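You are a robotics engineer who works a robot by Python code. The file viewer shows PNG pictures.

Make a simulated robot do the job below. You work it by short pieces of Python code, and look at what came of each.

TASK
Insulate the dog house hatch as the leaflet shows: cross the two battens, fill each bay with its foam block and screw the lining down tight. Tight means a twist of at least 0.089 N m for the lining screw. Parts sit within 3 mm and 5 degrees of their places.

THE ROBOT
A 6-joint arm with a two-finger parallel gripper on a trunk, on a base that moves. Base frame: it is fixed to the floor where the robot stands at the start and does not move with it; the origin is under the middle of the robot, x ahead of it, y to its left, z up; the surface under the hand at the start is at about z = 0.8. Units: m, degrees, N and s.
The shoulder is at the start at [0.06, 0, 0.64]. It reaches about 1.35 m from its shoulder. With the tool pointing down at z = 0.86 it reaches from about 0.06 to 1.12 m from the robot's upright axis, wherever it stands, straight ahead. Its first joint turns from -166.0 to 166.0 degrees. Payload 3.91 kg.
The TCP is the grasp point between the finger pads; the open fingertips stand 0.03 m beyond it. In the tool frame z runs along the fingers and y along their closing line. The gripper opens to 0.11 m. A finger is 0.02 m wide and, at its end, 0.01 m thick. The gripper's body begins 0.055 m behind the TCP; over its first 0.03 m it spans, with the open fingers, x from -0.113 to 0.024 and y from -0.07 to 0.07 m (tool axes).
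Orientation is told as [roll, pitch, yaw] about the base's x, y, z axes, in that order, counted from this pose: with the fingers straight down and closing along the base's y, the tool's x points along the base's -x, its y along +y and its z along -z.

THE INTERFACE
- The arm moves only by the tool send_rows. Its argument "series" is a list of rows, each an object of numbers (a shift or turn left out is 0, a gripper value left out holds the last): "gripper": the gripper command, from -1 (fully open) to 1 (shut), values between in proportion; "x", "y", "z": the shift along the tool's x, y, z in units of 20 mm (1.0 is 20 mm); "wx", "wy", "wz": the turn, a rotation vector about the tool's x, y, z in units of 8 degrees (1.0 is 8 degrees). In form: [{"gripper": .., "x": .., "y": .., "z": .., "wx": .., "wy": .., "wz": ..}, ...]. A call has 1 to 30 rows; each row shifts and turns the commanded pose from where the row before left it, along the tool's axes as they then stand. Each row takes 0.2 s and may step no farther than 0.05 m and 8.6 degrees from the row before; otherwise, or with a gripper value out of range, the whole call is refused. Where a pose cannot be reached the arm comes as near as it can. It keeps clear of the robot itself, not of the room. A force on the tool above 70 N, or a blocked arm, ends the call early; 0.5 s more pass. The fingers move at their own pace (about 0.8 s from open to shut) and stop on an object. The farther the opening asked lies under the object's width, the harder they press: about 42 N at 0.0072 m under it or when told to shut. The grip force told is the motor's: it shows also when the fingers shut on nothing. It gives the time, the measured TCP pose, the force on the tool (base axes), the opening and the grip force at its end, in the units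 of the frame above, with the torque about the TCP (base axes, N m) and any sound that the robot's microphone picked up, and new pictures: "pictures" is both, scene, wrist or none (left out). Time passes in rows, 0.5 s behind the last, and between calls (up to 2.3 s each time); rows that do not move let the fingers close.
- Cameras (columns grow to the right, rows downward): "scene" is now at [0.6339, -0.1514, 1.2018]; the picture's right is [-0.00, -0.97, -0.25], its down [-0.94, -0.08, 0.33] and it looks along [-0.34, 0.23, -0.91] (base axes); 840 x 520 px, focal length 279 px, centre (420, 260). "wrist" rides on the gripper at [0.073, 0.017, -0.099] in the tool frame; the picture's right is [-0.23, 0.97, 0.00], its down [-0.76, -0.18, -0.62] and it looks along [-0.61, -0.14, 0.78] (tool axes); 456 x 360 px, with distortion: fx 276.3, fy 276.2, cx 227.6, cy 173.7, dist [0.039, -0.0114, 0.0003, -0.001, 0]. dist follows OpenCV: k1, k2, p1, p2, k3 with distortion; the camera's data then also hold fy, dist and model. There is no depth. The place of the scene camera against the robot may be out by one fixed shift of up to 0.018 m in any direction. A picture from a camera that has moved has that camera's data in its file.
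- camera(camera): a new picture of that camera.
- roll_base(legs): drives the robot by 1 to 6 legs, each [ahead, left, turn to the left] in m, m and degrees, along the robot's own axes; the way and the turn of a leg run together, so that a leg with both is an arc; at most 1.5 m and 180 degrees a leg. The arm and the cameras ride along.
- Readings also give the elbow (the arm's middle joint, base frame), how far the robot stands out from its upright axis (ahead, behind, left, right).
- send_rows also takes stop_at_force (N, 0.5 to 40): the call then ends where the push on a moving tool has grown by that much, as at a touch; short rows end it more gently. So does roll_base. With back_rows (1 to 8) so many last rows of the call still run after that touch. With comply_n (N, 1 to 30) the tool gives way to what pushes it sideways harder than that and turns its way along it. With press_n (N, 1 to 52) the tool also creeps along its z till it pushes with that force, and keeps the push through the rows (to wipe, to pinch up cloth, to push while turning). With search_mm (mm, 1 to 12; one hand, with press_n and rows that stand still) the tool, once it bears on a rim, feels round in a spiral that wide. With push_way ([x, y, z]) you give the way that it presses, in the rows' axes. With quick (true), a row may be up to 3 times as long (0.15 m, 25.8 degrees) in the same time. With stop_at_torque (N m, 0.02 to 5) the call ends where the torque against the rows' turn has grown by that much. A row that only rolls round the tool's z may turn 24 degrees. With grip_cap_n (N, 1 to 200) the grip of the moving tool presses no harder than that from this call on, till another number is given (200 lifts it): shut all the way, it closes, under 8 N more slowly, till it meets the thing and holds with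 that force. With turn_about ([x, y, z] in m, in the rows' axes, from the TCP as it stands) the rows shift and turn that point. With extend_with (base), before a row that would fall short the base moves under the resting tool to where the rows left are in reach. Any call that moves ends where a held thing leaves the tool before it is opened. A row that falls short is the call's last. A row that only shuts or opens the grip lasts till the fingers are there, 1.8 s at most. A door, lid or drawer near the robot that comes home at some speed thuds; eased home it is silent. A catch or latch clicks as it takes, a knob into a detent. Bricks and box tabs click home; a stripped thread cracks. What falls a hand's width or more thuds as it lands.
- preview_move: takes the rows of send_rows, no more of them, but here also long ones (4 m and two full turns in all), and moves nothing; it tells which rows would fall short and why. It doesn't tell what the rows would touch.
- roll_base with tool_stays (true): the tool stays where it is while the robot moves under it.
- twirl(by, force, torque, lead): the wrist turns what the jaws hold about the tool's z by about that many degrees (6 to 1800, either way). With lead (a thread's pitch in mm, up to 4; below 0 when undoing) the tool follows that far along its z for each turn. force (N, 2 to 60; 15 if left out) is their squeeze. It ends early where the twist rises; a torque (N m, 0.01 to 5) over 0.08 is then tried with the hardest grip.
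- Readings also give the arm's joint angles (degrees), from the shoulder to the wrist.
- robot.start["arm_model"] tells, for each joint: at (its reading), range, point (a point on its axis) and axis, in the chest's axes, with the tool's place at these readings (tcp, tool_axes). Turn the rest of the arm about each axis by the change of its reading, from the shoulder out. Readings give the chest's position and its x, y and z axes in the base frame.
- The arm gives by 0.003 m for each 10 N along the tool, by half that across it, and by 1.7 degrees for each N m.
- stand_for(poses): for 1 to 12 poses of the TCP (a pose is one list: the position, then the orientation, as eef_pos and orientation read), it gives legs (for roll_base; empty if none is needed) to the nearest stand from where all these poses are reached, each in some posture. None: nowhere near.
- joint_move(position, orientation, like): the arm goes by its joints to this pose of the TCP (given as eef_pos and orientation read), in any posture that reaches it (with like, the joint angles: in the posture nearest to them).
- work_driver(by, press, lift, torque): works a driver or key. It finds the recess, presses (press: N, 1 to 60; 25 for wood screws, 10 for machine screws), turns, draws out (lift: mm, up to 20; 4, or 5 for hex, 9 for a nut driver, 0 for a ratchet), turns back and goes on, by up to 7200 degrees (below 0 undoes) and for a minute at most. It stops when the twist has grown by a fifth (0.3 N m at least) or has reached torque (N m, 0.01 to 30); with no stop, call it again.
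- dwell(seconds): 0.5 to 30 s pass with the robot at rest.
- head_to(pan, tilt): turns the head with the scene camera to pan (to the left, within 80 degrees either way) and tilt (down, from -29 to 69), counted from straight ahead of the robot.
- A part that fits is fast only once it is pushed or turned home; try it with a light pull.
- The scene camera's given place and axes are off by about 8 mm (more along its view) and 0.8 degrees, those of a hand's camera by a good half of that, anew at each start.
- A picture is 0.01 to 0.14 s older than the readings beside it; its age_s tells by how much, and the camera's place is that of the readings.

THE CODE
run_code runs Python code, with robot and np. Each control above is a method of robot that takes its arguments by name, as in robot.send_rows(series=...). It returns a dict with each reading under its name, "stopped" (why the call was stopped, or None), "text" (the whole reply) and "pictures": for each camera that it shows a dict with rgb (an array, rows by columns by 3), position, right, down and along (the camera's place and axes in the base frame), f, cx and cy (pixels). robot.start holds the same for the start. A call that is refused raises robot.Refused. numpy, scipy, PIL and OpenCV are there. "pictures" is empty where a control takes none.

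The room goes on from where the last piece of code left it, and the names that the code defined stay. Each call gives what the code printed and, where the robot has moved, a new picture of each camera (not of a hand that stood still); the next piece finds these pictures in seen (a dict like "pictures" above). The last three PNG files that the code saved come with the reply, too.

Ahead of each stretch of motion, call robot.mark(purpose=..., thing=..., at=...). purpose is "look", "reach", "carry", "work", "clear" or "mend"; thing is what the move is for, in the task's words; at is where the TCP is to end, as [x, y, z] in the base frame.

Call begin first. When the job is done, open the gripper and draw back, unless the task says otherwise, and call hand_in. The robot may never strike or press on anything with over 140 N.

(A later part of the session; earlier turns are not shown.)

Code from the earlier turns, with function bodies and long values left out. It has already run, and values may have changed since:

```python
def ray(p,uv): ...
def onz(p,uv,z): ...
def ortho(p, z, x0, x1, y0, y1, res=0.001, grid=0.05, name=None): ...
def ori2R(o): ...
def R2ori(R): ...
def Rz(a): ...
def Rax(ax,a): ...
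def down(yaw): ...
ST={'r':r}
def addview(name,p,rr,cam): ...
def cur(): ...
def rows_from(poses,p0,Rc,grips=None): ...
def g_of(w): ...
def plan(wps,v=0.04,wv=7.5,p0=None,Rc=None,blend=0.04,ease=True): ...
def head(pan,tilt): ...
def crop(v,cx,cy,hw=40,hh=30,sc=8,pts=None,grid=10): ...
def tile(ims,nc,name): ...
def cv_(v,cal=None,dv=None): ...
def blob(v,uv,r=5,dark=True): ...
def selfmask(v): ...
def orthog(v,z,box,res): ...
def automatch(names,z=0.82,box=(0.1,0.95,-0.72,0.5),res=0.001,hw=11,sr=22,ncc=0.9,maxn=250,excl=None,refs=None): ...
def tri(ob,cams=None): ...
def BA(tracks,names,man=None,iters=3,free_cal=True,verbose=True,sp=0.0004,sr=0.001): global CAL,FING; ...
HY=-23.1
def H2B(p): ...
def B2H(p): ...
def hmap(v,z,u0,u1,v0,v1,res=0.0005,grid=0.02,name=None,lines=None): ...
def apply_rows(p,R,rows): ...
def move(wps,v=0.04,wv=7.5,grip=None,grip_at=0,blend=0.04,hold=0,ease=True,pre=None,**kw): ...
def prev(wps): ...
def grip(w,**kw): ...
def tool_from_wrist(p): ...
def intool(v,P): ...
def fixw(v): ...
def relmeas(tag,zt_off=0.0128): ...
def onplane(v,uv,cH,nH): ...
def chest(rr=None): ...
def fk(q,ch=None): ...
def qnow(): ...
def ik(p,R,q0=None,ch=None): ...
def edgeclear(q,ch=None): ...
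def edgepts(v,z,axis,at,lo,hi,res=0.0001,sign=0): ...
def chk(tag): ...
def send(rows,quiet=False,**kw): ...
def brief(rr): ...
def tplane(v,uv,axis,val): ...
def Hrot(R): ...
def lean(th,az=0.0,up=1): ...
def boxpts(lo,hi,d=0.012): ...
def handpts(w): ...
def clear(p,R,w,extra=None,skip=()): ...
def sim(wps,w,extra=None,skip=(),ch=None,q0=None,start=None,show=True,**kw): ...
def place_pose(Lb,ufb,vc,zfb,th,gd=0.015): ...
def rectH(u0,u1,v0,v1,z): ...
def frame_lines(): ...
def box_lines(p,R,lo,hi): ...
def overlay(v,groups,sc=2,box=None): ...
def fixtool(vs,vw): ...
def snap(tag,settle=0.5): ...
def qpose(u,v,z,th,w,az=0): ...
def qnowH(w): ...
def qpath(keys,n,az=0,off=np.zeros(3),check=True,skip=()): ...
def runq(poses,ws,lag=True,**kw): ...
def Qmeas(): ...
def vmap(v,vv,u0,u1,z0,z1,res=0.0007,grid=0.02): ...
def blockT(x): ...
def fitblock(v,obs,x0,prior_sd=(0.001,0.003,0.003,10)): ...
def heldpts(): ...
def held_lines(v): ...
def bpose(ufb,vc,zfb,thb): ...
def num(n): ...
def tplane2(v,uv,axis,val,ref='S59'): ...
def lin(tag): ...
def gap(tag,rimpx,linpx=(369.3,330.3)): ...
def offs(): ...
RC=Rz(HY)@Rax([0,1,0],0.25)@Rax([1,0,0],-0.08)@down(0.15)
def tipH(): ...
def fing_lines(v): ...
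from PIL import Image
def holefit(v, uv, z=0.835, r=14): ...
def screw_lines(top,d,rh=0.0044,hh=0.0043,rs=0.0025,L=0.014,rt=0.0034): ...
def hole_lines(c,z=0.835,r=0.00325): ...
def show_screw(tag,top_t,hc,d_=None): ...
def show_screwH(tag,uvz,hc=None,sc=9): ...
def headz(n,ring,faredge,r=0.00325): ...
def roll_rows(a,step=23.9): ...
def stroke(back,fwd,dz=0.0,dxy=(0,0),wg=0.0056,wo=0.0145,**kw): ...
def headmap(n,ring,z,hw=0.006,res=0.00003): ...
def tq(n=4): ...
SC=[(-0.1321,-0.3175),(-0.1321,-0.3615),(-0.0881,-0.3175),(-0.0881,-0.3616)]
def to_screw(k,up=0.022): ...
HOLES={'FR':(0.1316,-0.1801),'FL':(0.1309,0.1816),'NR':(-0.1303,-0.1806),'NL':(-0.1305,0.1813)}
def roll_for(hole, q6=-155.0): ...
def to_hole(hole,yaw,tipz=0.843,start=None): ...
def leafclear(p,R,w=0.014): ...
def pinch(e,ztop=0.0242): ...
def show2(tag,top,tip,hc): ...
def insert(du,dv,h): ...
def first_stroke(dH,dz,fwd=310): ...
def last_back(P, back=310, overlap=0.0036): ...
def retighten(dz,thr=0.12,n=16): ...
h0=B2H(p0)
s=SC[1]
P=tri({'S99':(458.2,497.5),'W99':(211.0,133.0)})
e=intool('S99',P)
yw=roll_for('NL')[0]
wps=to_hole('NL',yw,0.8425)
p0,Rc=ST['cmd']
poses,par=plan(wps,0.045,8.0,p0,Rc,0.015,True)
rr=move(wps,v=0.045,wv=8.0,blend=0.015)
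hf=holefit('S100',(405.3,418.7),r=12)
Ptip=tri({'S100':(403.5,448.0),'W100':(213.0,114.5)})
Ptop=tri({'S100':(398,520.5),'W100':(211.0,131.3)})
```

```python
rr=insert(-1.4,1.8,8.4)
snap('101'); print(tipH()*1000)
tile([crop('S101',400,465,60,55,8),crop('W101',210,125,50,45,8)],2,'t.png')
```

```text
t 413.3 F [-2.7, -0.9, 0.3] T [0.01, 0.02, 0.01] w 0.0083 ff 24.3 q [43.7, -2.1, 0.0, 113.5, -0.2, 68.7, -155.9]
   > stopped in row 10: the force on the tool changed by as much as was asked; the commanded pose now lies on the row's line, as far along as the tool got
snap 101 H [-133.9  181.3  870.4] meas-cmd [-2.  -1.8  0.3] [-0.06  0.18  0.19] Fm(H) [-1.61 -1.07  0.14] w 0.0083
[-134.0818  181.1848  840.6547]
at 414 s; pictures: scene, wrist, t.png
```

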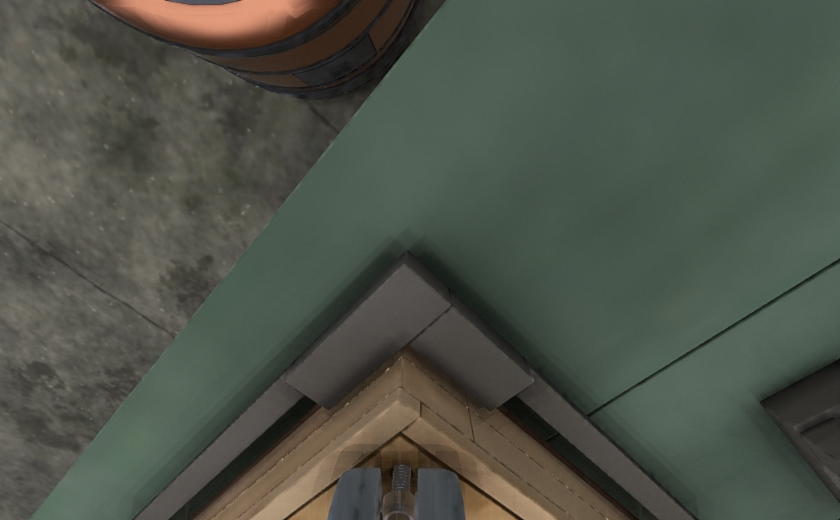

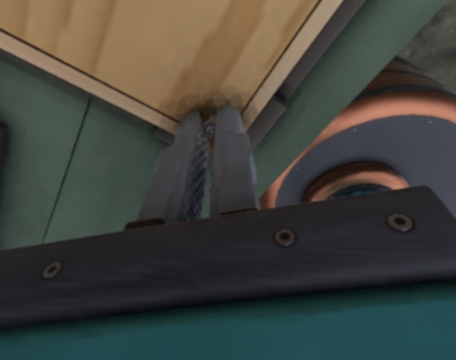

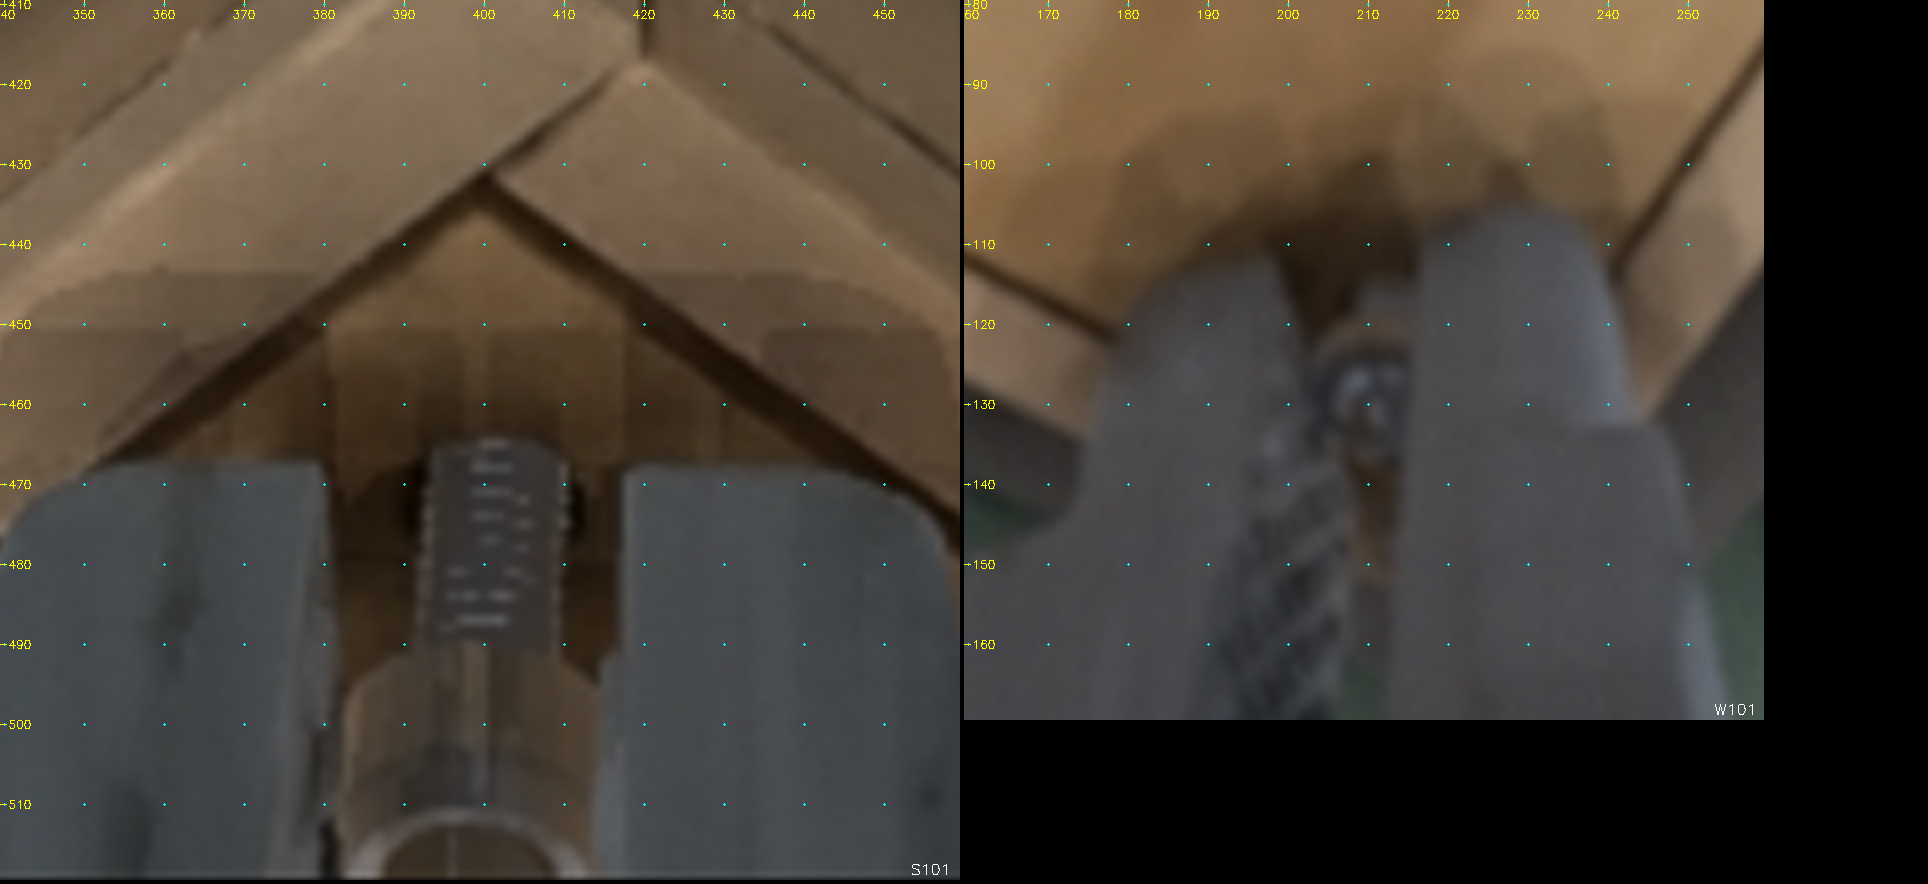

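```python
robot.mark(purpose='work',thing='lining screw 4',at=[float(x) for x in H2B([-0.1336,0.1808,0.8654])])
rr=send(first_stroke((0.1,-0.4),0.0005))
rr=send(stroke(310,310,0.0013))
snap('102'); print(tipH()*1000,np.degrees(ST['meas'][1][:,2]@Rz(HY))[:2])
tile([crop('S102',400,465,70,55,7),crop('W102',210,125,50,45,8)],2,'t.png')
```

```text
t 417.3 F [0.0, 0.5, 0.5] T [0.02, 0.0, 0.06] w 0.0143 ff 0.0 q [43.6, -2.2, 0.0, 113.5, -0.3, 68.6, 154.5]
   > mean force: [0.05, -0.88, -0.81]
t 424.8 F [0.0, -0.4, 0.5] T [-0.02, -0.05, 0.01] w 0.0148 ff 0.1 q [43.8, -2.1, 0.0, 113.6, 0.0, 68.4, 154.0]
   > mean force: [-0.13, -0.45, -0.92]
snap 102 H [-133.   181.2  868.6] meas-cmd [-1.2 -1.5  0.3] [ 0.07 -0.15  0.19] Fm(H) [-0.28 -0.41 -0.07] w 0.0148
[-133.0901  181.1897  838.9129] [-0.0997 -0.008 ]
at 425 s; pictures: scene, wrist, t.png
```

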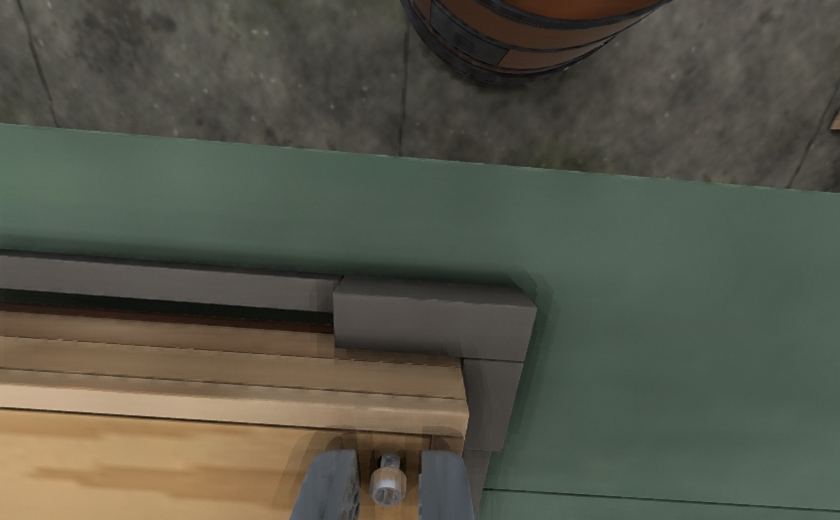

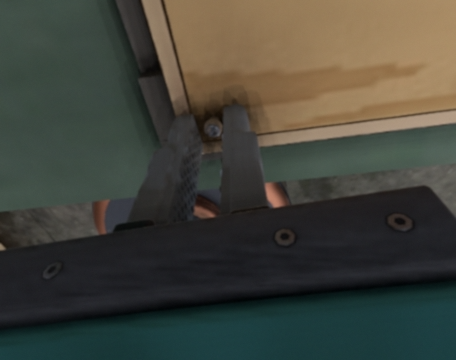

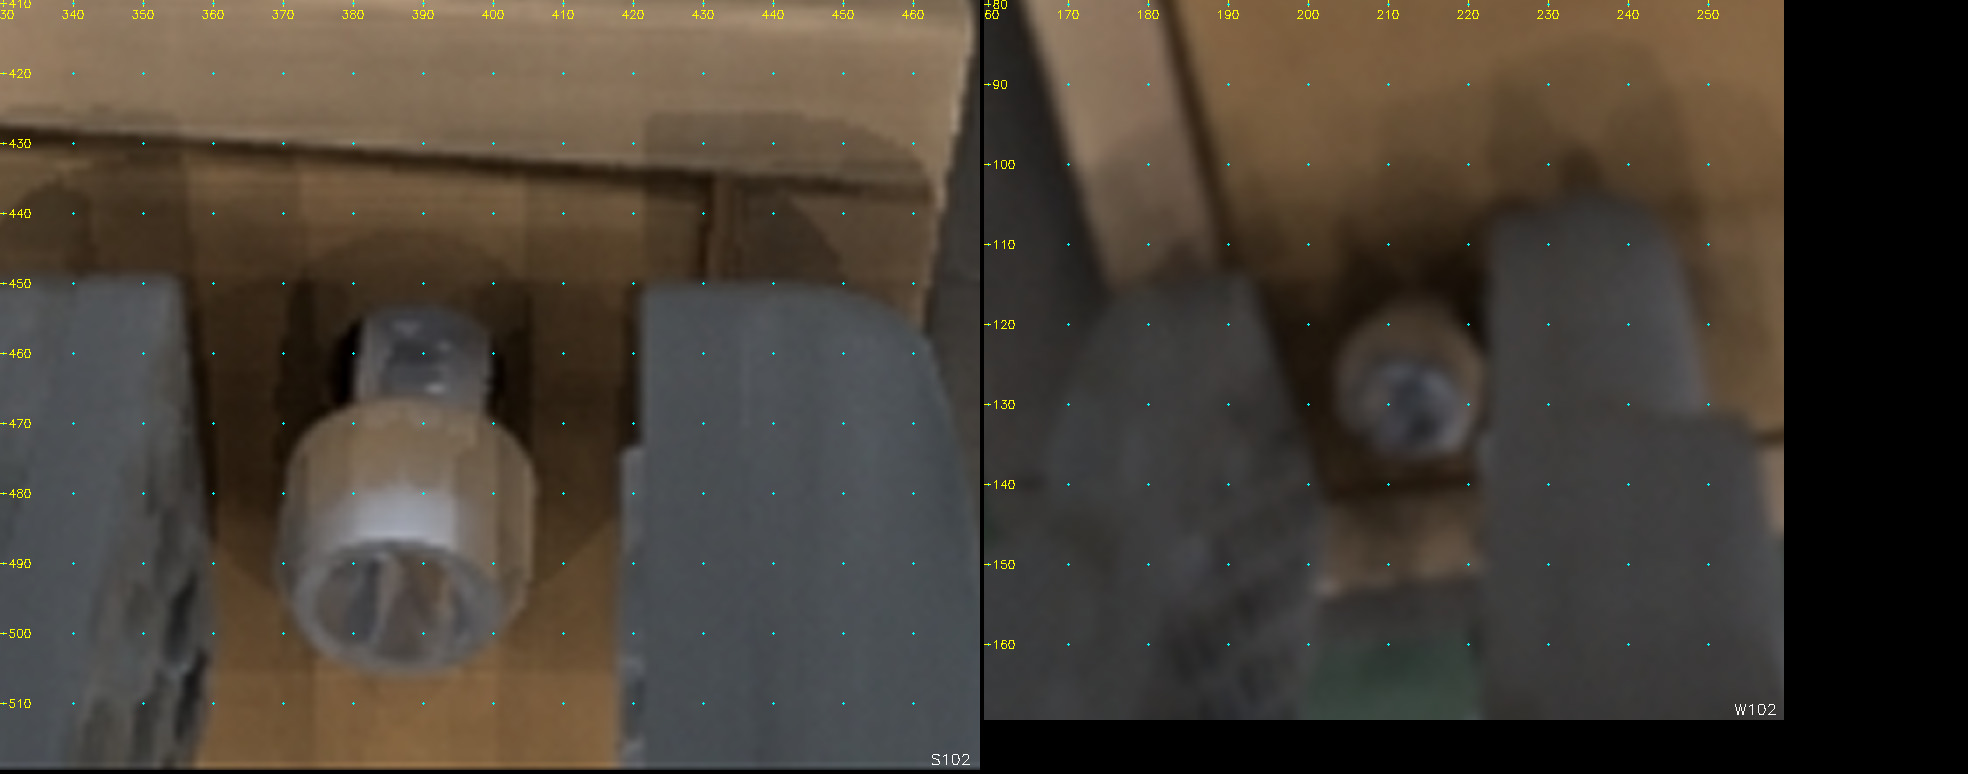

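```python
P=tri({'S102':(386.5,496.3),'W102':(213.2,130.5)}); e=intool('S102',P); print(B2H(P)*1000,e*1000)
dz1=max(0.0,e[2]-0.0255+0.0008); print(dz1)
rr=send(stroke(310,310,dz1))
rr=send(stroke(310,310,0.0012))
snap('103'); print(tipH()*1000,np.degrees(ST['meas'][1][:,2]@Rz(HY))[:2])
tile([crop('S103',400,465,70,55,7),crop('W103',210,125,50,45,8)],2,'t.png')
```

```text
[-133.1393  180.9303  843.343 ] [-0.0776  0.2546 25.2701]
0.0005700649477820681
t 432.1 F [-0.1, 0.6, 0.1] T [-0.01, 0.02, 0.01] w 0.0149 ff 0.1 q [43.8, -2.1, 0.0, 113.6, 0.0, 68.8, 154.0]
   > mean force: [-0.47, 0.39, -2.21]
t 438.9 F [0.1, 1.1, -0.7] T [-0.04, 0.0, 0.0] w 0.0148 ff 0.1 q [43.7, -2.2, 0.0, 113.8, 0.0, 68.0, 153.8]
   > mean force: [0.68, 0.29, -1.95]
snap 103 H [-133.2  181.7  867.3] meas-cmd [-1.4 -1.   0.8] [-0.03 -0.16  0.29] Fm(H) [ 0.19 -0.03  0.05] w 0.0148
[-133.2733  181.666   837.6479] [-0.0915 -0.1079]
at 439 s; pictures: scene, wrist, t.png
```

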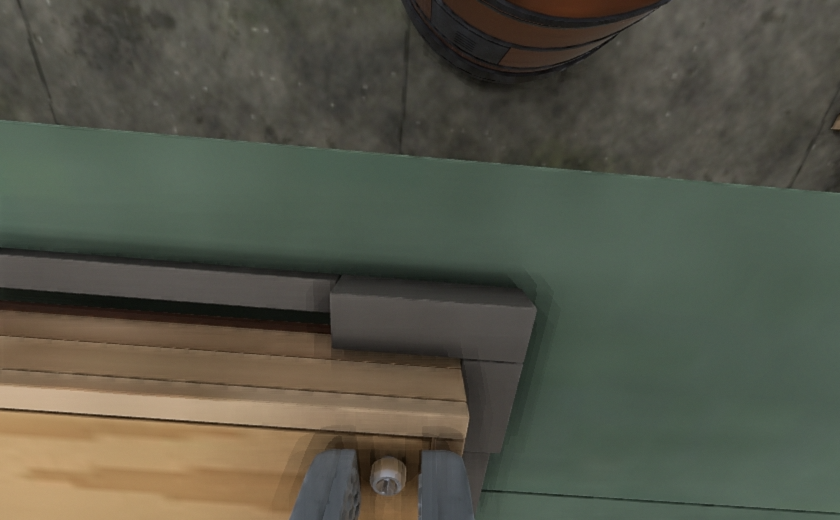

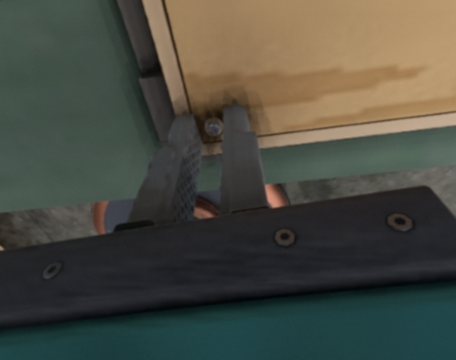

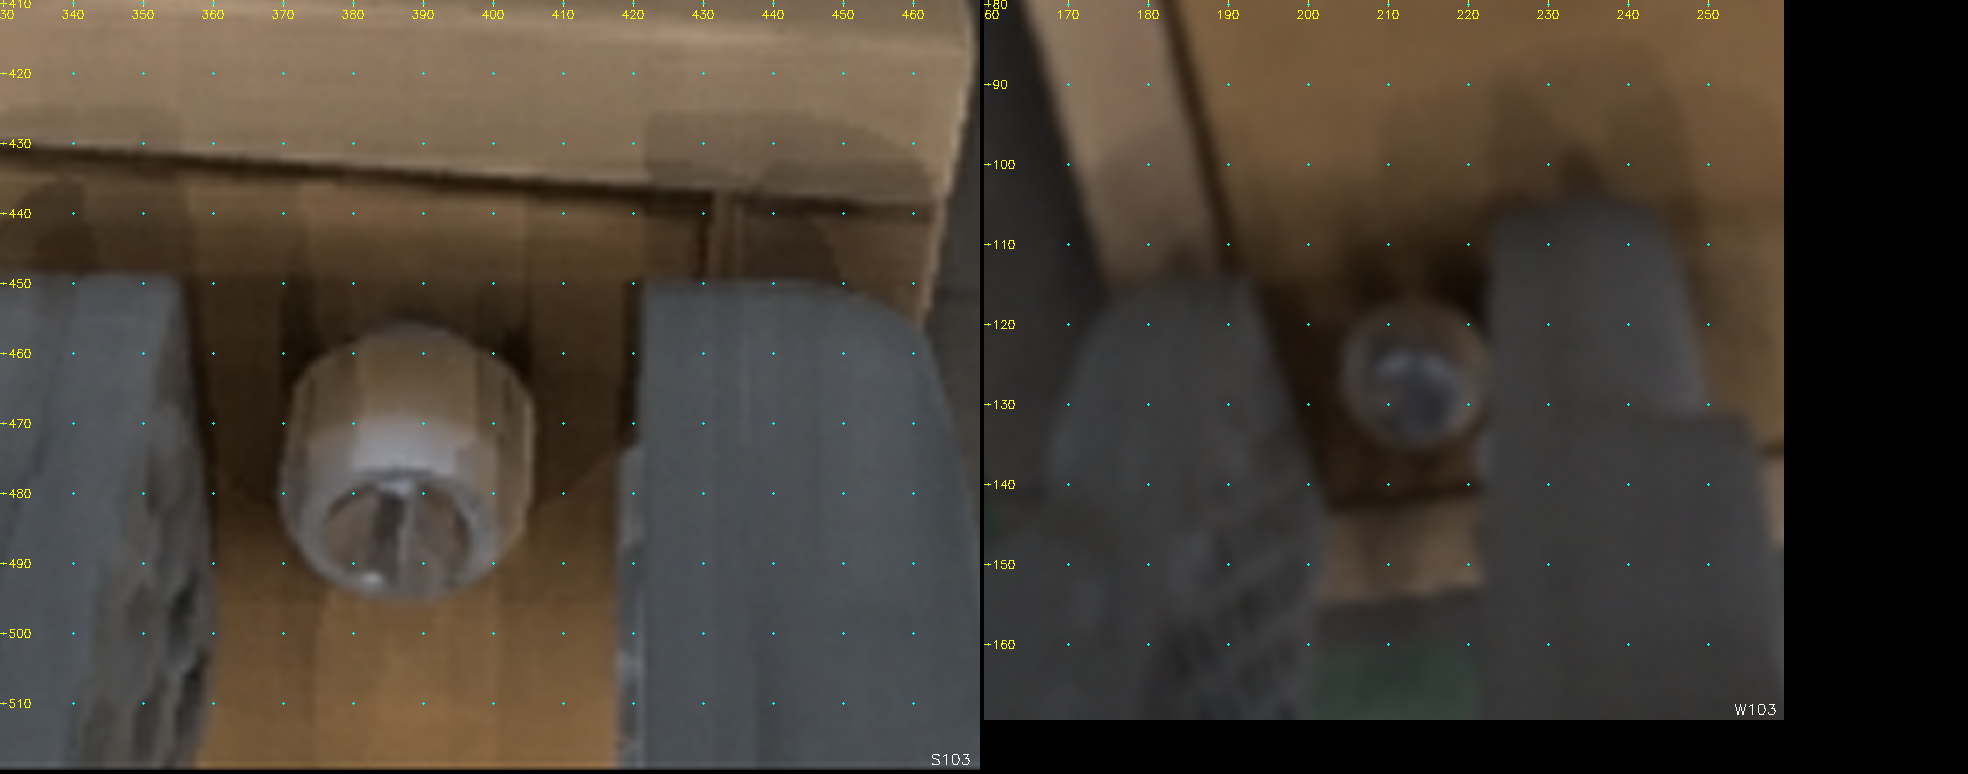

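```python
P=tri({'S103':(386.5,485.7),'W103':(213.6,128.6)}); e=intool('S103',P); print(B2H(P)*1000,e*1000)
rem=(B2H(P)[2]-0.8392)/0.0016*360; print('remaining deg',rem)
fast=max(0,min(238,rem-55))
rr=send(last_back(P,overlap=0.0036)+[{'gripper':1.0},{'z':0.38*fast/360*0.0016/0.02}]+roll_rows(fast)+[{'z':0.38*fast/360*0.0016/0.02}])
n=min(30,int((318-fast)/4))
rr=send([{'wz':4/8,'z':0.4*4/360*0.0016/0.02}]*n,stop_at_torque=0.12)
snap('104'); print(tipH()*1000,np.degrees(ST['meas'][1][:,2]@Rz(HY))[:2], ST['r']['wrist_torque'])
tile([crop('S104',410,465,70,55,7),crop('W104',210,125,50,45,8)],2,'t.png')
```

```text
[-133.23    181.3149  840.3309] [ 0.0097  0.3582 27.0176]
remaining deg 254.45694023434052
t 445.6 F [1.4, -0.3, -0.2] T [-0.06, -0.07, -0.01] w 0.0072 ff 42.1 q [43.9, -2.1, 0.0, 113.9, 0.3, 67.8, 43.0]
t 449.0 F [-0.3, 0.4, 0.2] T [-0.02, 0.03, -0.07] w 0.0072 ff 42.5 q [43.9, -2.1, 0.0, 113.8, 0.3, 68.0, 77.2]
   > stopped in row 10: the torque grew by the amount asked; the commanded pose is now the measured one
snap 104 H [-133.   181.2  866. ] meas-cmd [ 0.6  1.  -1. ] [-0.  -0.   0.1] Fm(H) [-0.38  1.42  0.37] w 0.0072
[-133.0445  181.3297  836.3389] [-0.0682  0.2129] [0.1, 0.03, 0.0]
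at 450 s; pictures: scene, wrist, t.png
```

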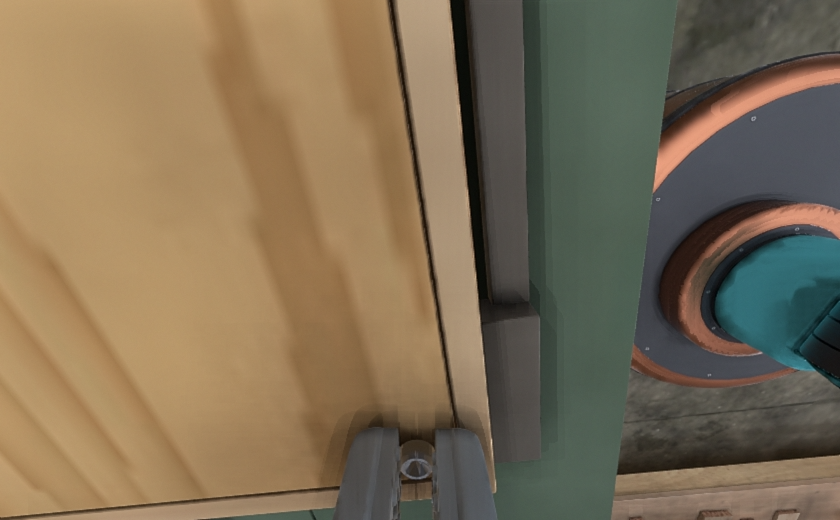

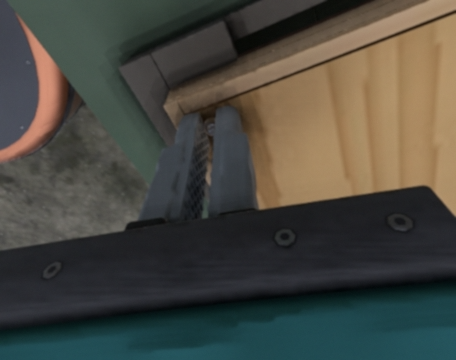

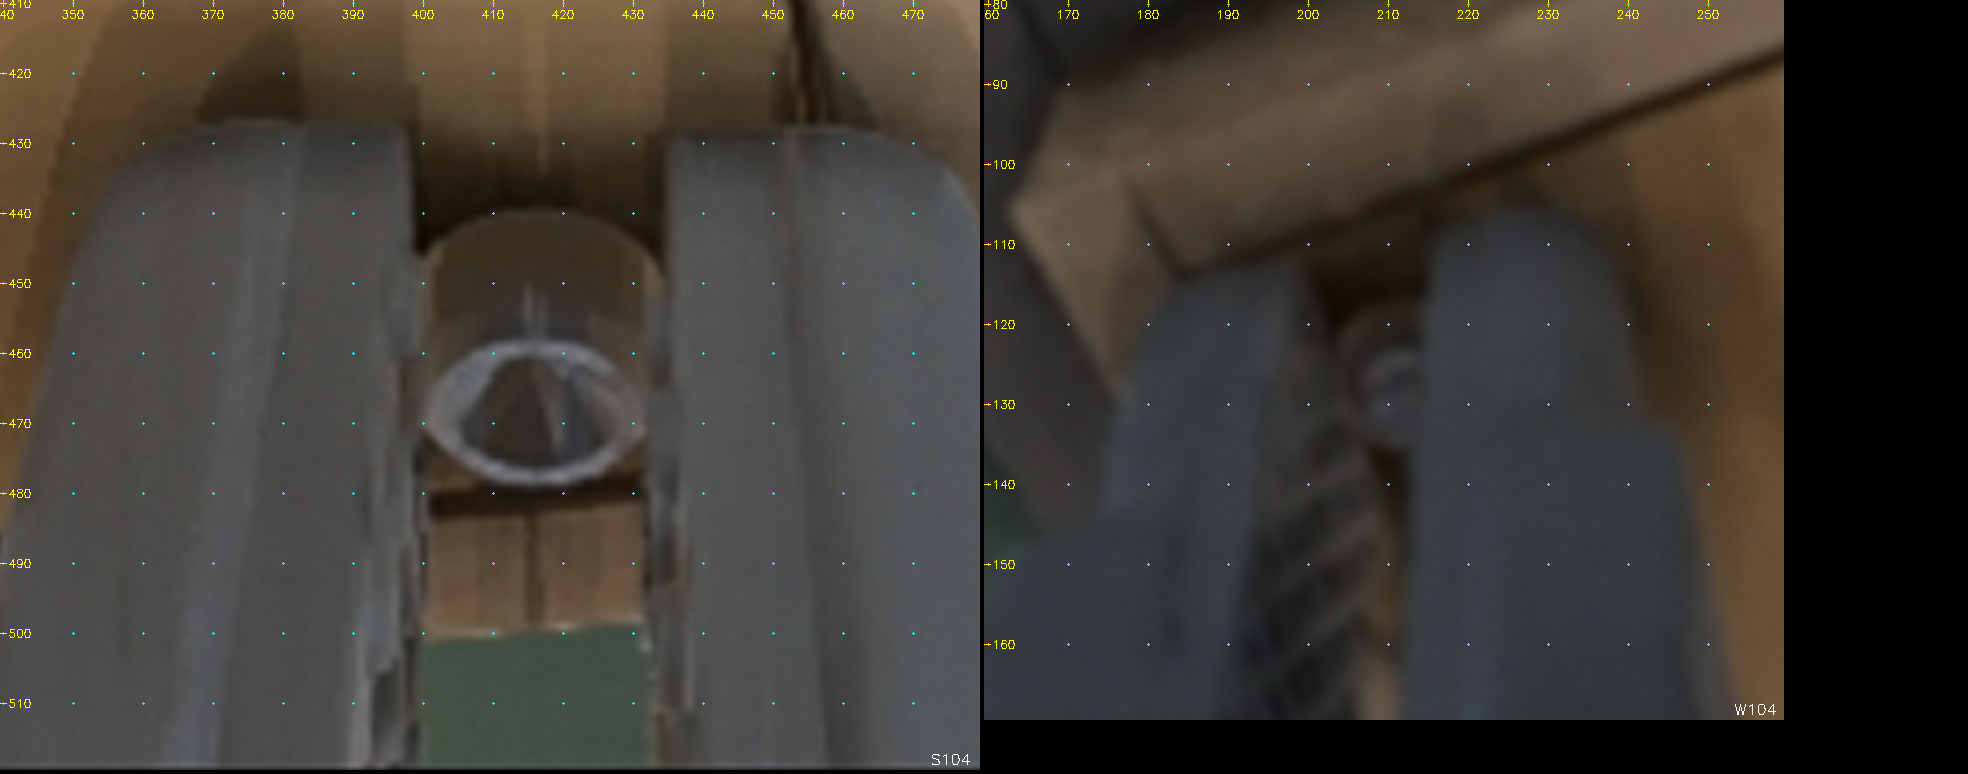

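```python
rr=send([{'gripper':g_of(0.0115)},{'z':0.0006/0.02},{'x':0.0},{'x':0.0}])
snap('105',settle=0); print(tipH()*1000)
if rr['mean force'][2]<0.6:
    rr=send([{'gripper':1.0},{'x':0.0}])
    rr=send([{'wz':3/8}]*16,stop_at_torque=0.12); print(rr['stopped'])
    if rr['stopped']: rr=send([{'wz':3/8}]*4)
```

```text
t 450.7 F [0.0, 0.1, -0.3] T [-0.01, -0.01, -0.01] w 0.0112 ff 0.0 q [43.9, -2.2, 0.0, 114.0, 0.4, 67.6, 77.1]
   > mean force: [-0.62, -0.07, 0.26]
snap 105 H [-132.6  181.5  865.6] meas-cmd [ 1.   1.2 -0.8] [-0.08 -0.49  0.1 ] Fm(H) [-0.54 -0.31  0.26] w 0.0112
[-132.3709  181.5337  835.9173]
t 451.5 F [-0.9, 2.7, 0.3] T [0.07, 0.02, 0.0] w 0.0076 ff 42.0 q [43.9, -2.1, 0.0, 113.9, 0.4, 67.7, 77.0]
   > mean force: [-0.35, 0.92, 0.41]
t 452.6 F [-1.2, 2.1, 1.2] T [0.01, 0.03, -0.04] w 0.0076 ff 42.0 q [43.9, -2.0, 0.0, 113.8, 0.5, 68.0, 82.0]
   > stopped in row 3: the torque grew by the amount asked; the commanded pose is now the measured one
stopped in row 3: the torque grew by the amount asked; the commanded pose is now the measured one
t 453.8 F [-1.1, 2.7, 0.3] T [0.02, 0.04, 0.13] w 0.0073 ff 42.2 q [44.0, -2.0, 0.0, 113.8, 0.6, 68.0, 93.5]
at 454 s; pictures: scene, wrist
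```

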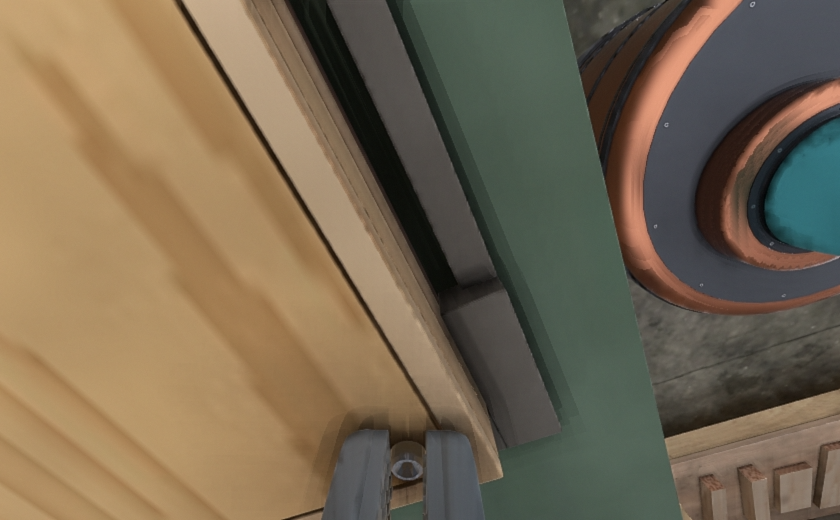

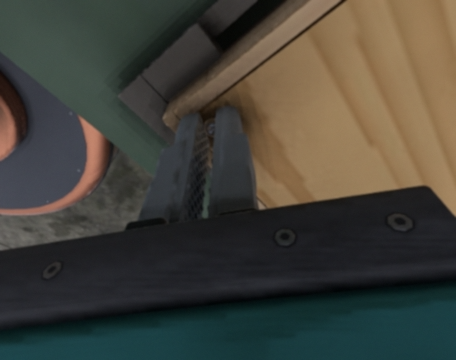

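```python
p0,Rc=ST['cmd']; h0=B2H(p0)
wps=[(H2B([h0[0],h0[1],h0[2]+0.03]),Rc),(H2B([-0.035,0.04,1.12]),RC)]
q=sim(wps,0.08,v=0.04,wv=8.0,blend=0.015)
poses,par=plan(wps,0.04,8.0,p0,Rc,0.015,True); print(min(leafclear(p,R,0.11)[0] for p,R in poses))
robot.mark(purpose='clear',thing='dog house hatch',at=[float(x) for x in wps[-1][0]])
rr=move(wps,v=0.04,wv=8.0,blend=0.015,pre=[{'gripper':g_of(0.02)}],grip=0.11,grip_at=1.05)
snap('106')
Image.fromarray(crop('S106',420,260,420,260,2,grid=0)).save('a.png')
hmap('S106',0.835,-0.18,0.18,-0.24,0.24,0.0003,0,name='b.png');
```

```text
rows 17 max joint step 8.4 q end [ 51.  12.  71.  -0.  97. -29.] min|q5| 70.0 edge 0.291 [((21.3, 0.71), ('finger', 'lid'))]
0.2943182584038893
t 458.1 F [0.6, 0.1, 0.9] T [0.03, 0.03, 0.01] w 0.11 ff 0.1 q [51.4, 11.3, 0.0, 71.4, -0.3, 97.3, -29.5]
   rows 18 H [ -33.9   43.6 1119.1] err mm(H) [ 1.1  3.6 -0.9] deg(H) [-0.02  0.35  0.35] F(H) [0.5 0.3 0.9]
snap 106 H [ -34.7   42.4 1118.5] meas-cmd [ 0.3  2.4 -1.5] [-0.02  0.35  0.25] Fm(H) [ 0.16 -0.07 -0.14] w 0.11
at 459 s; pictures: scene, wrist, a.png, b.png
```

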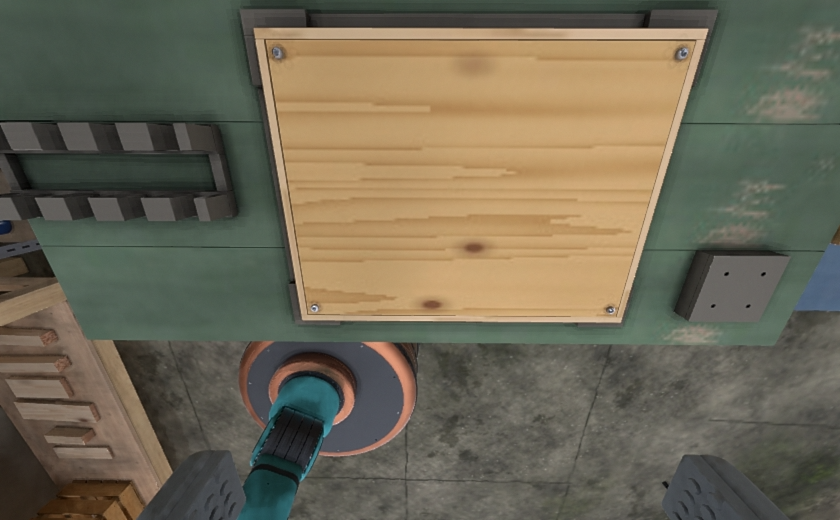

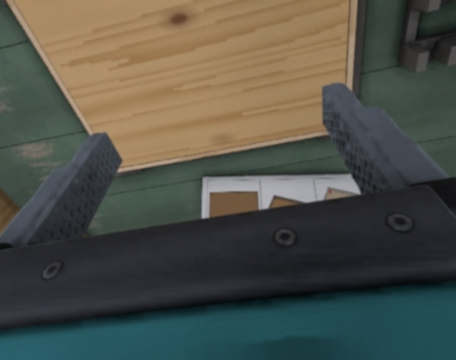

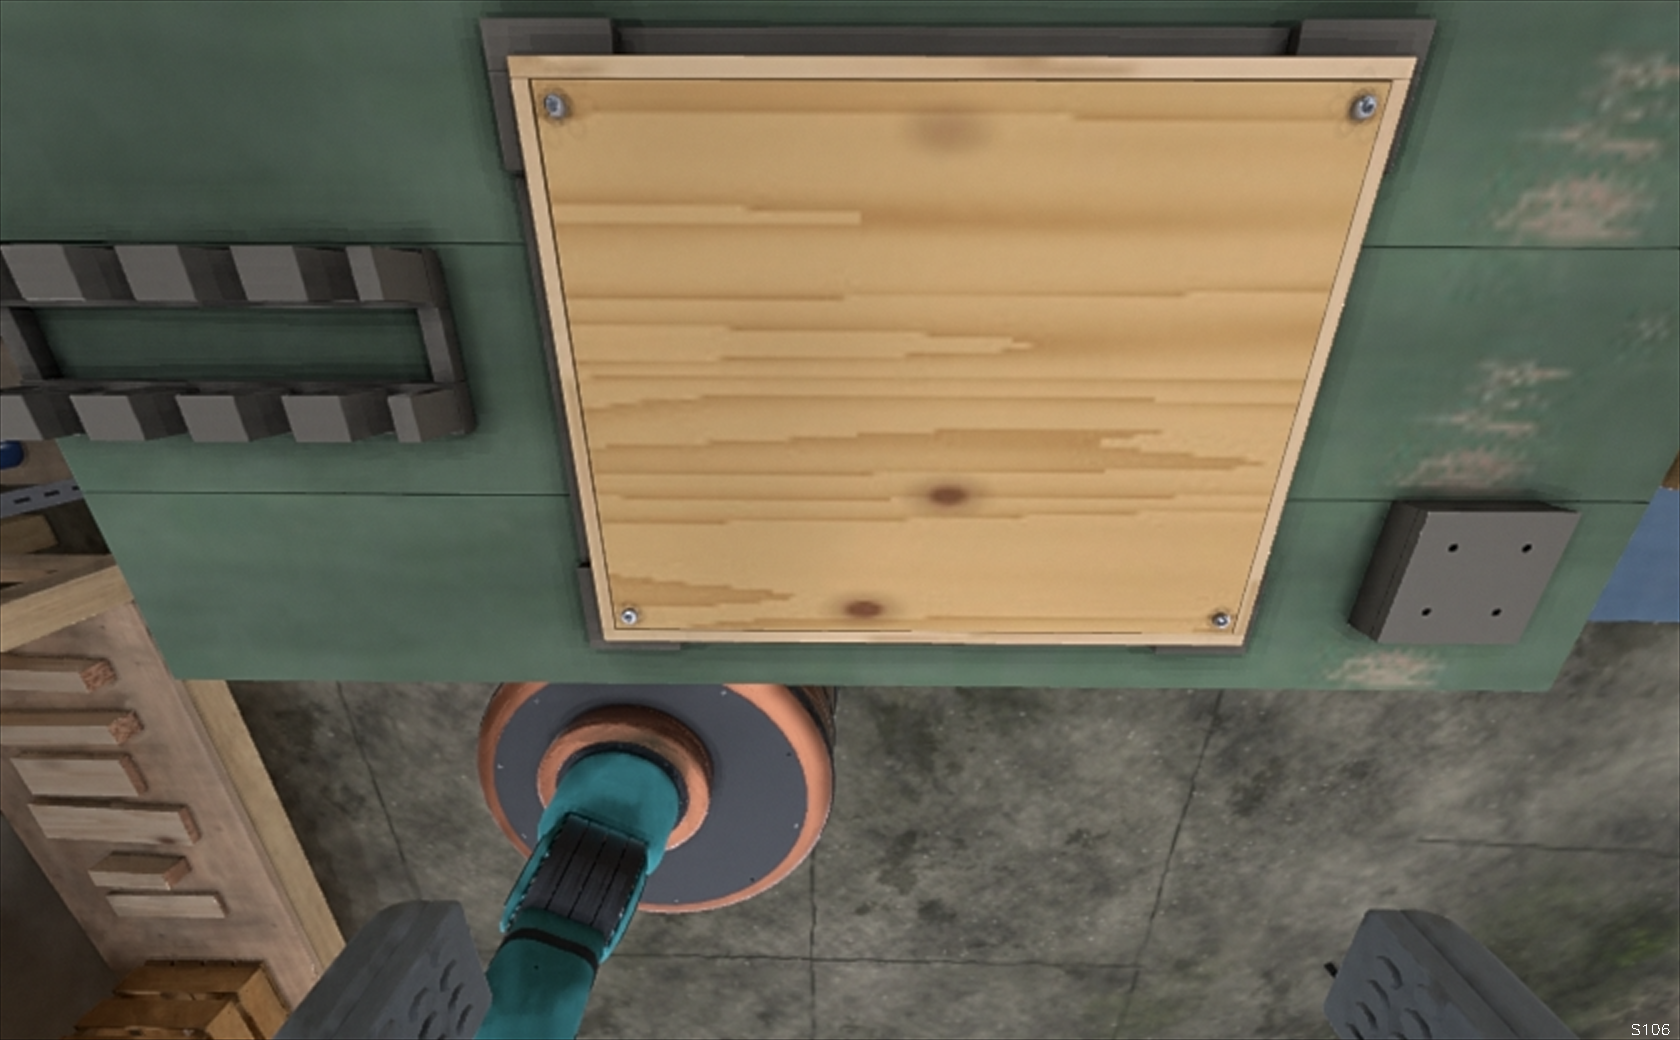

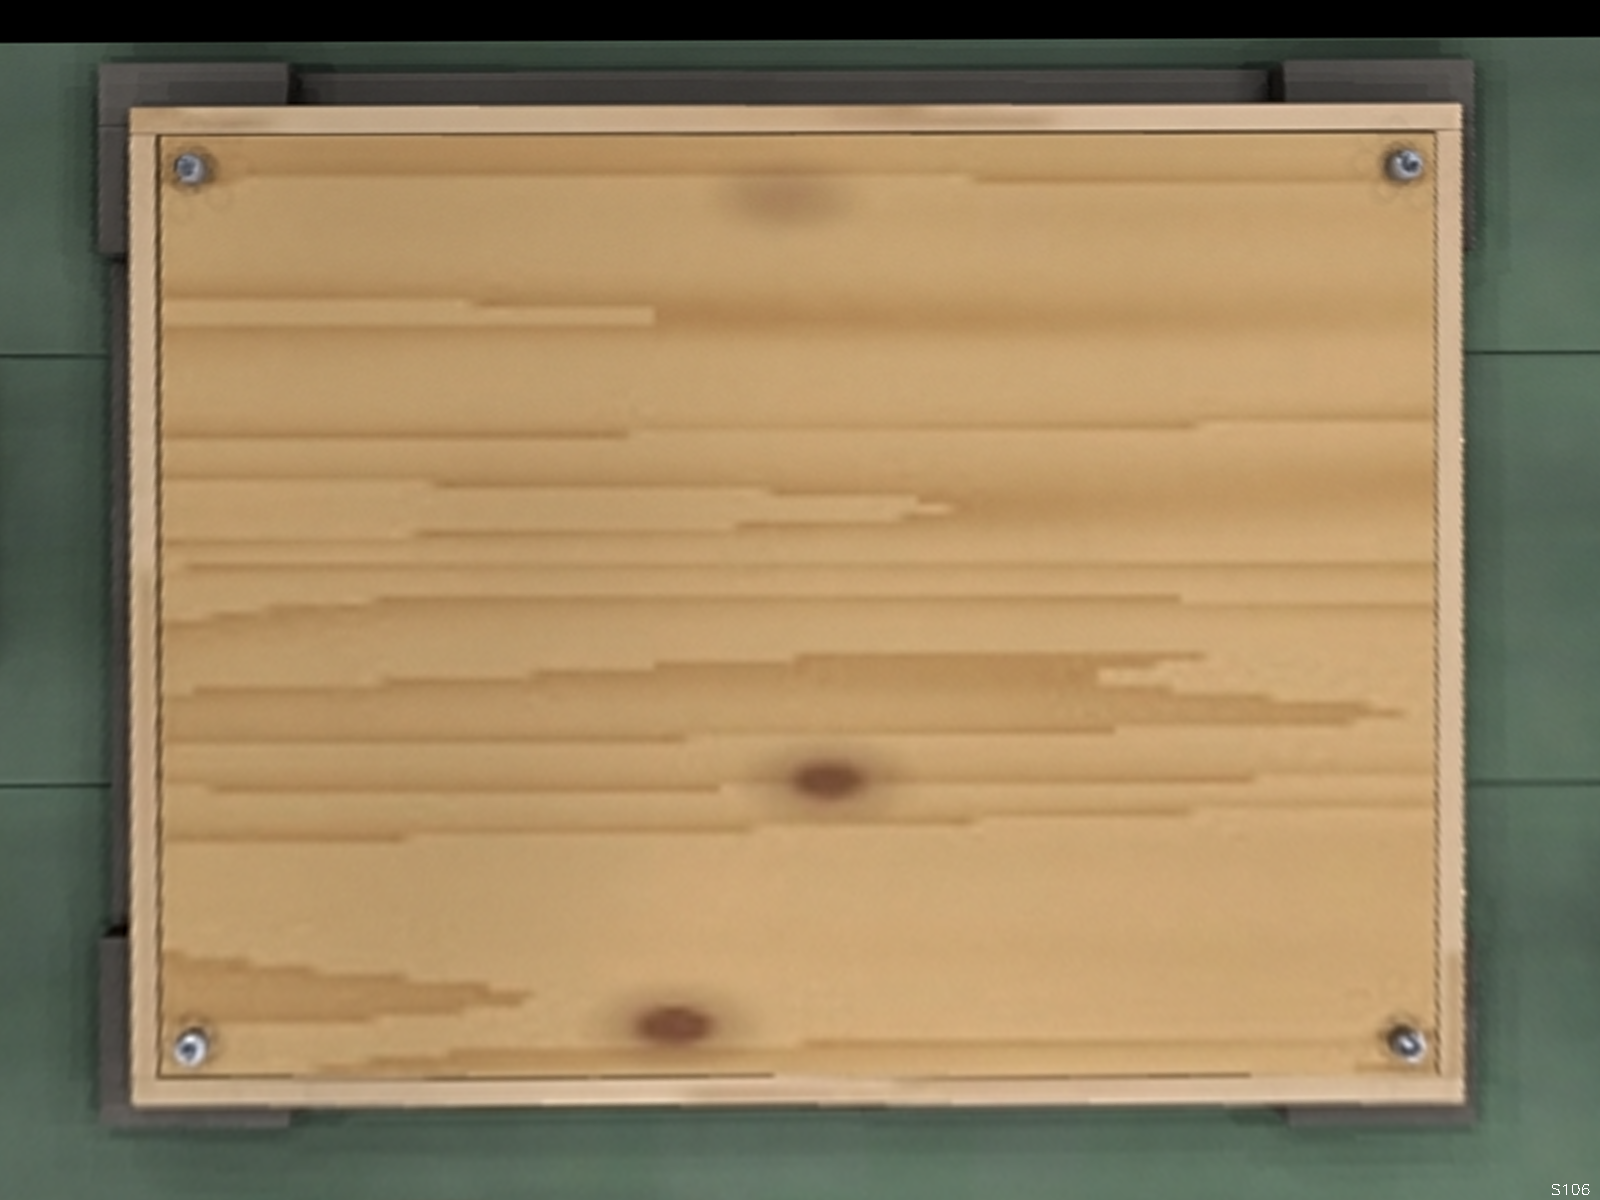

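Request:
hand_in()

```text
Handed in.
```

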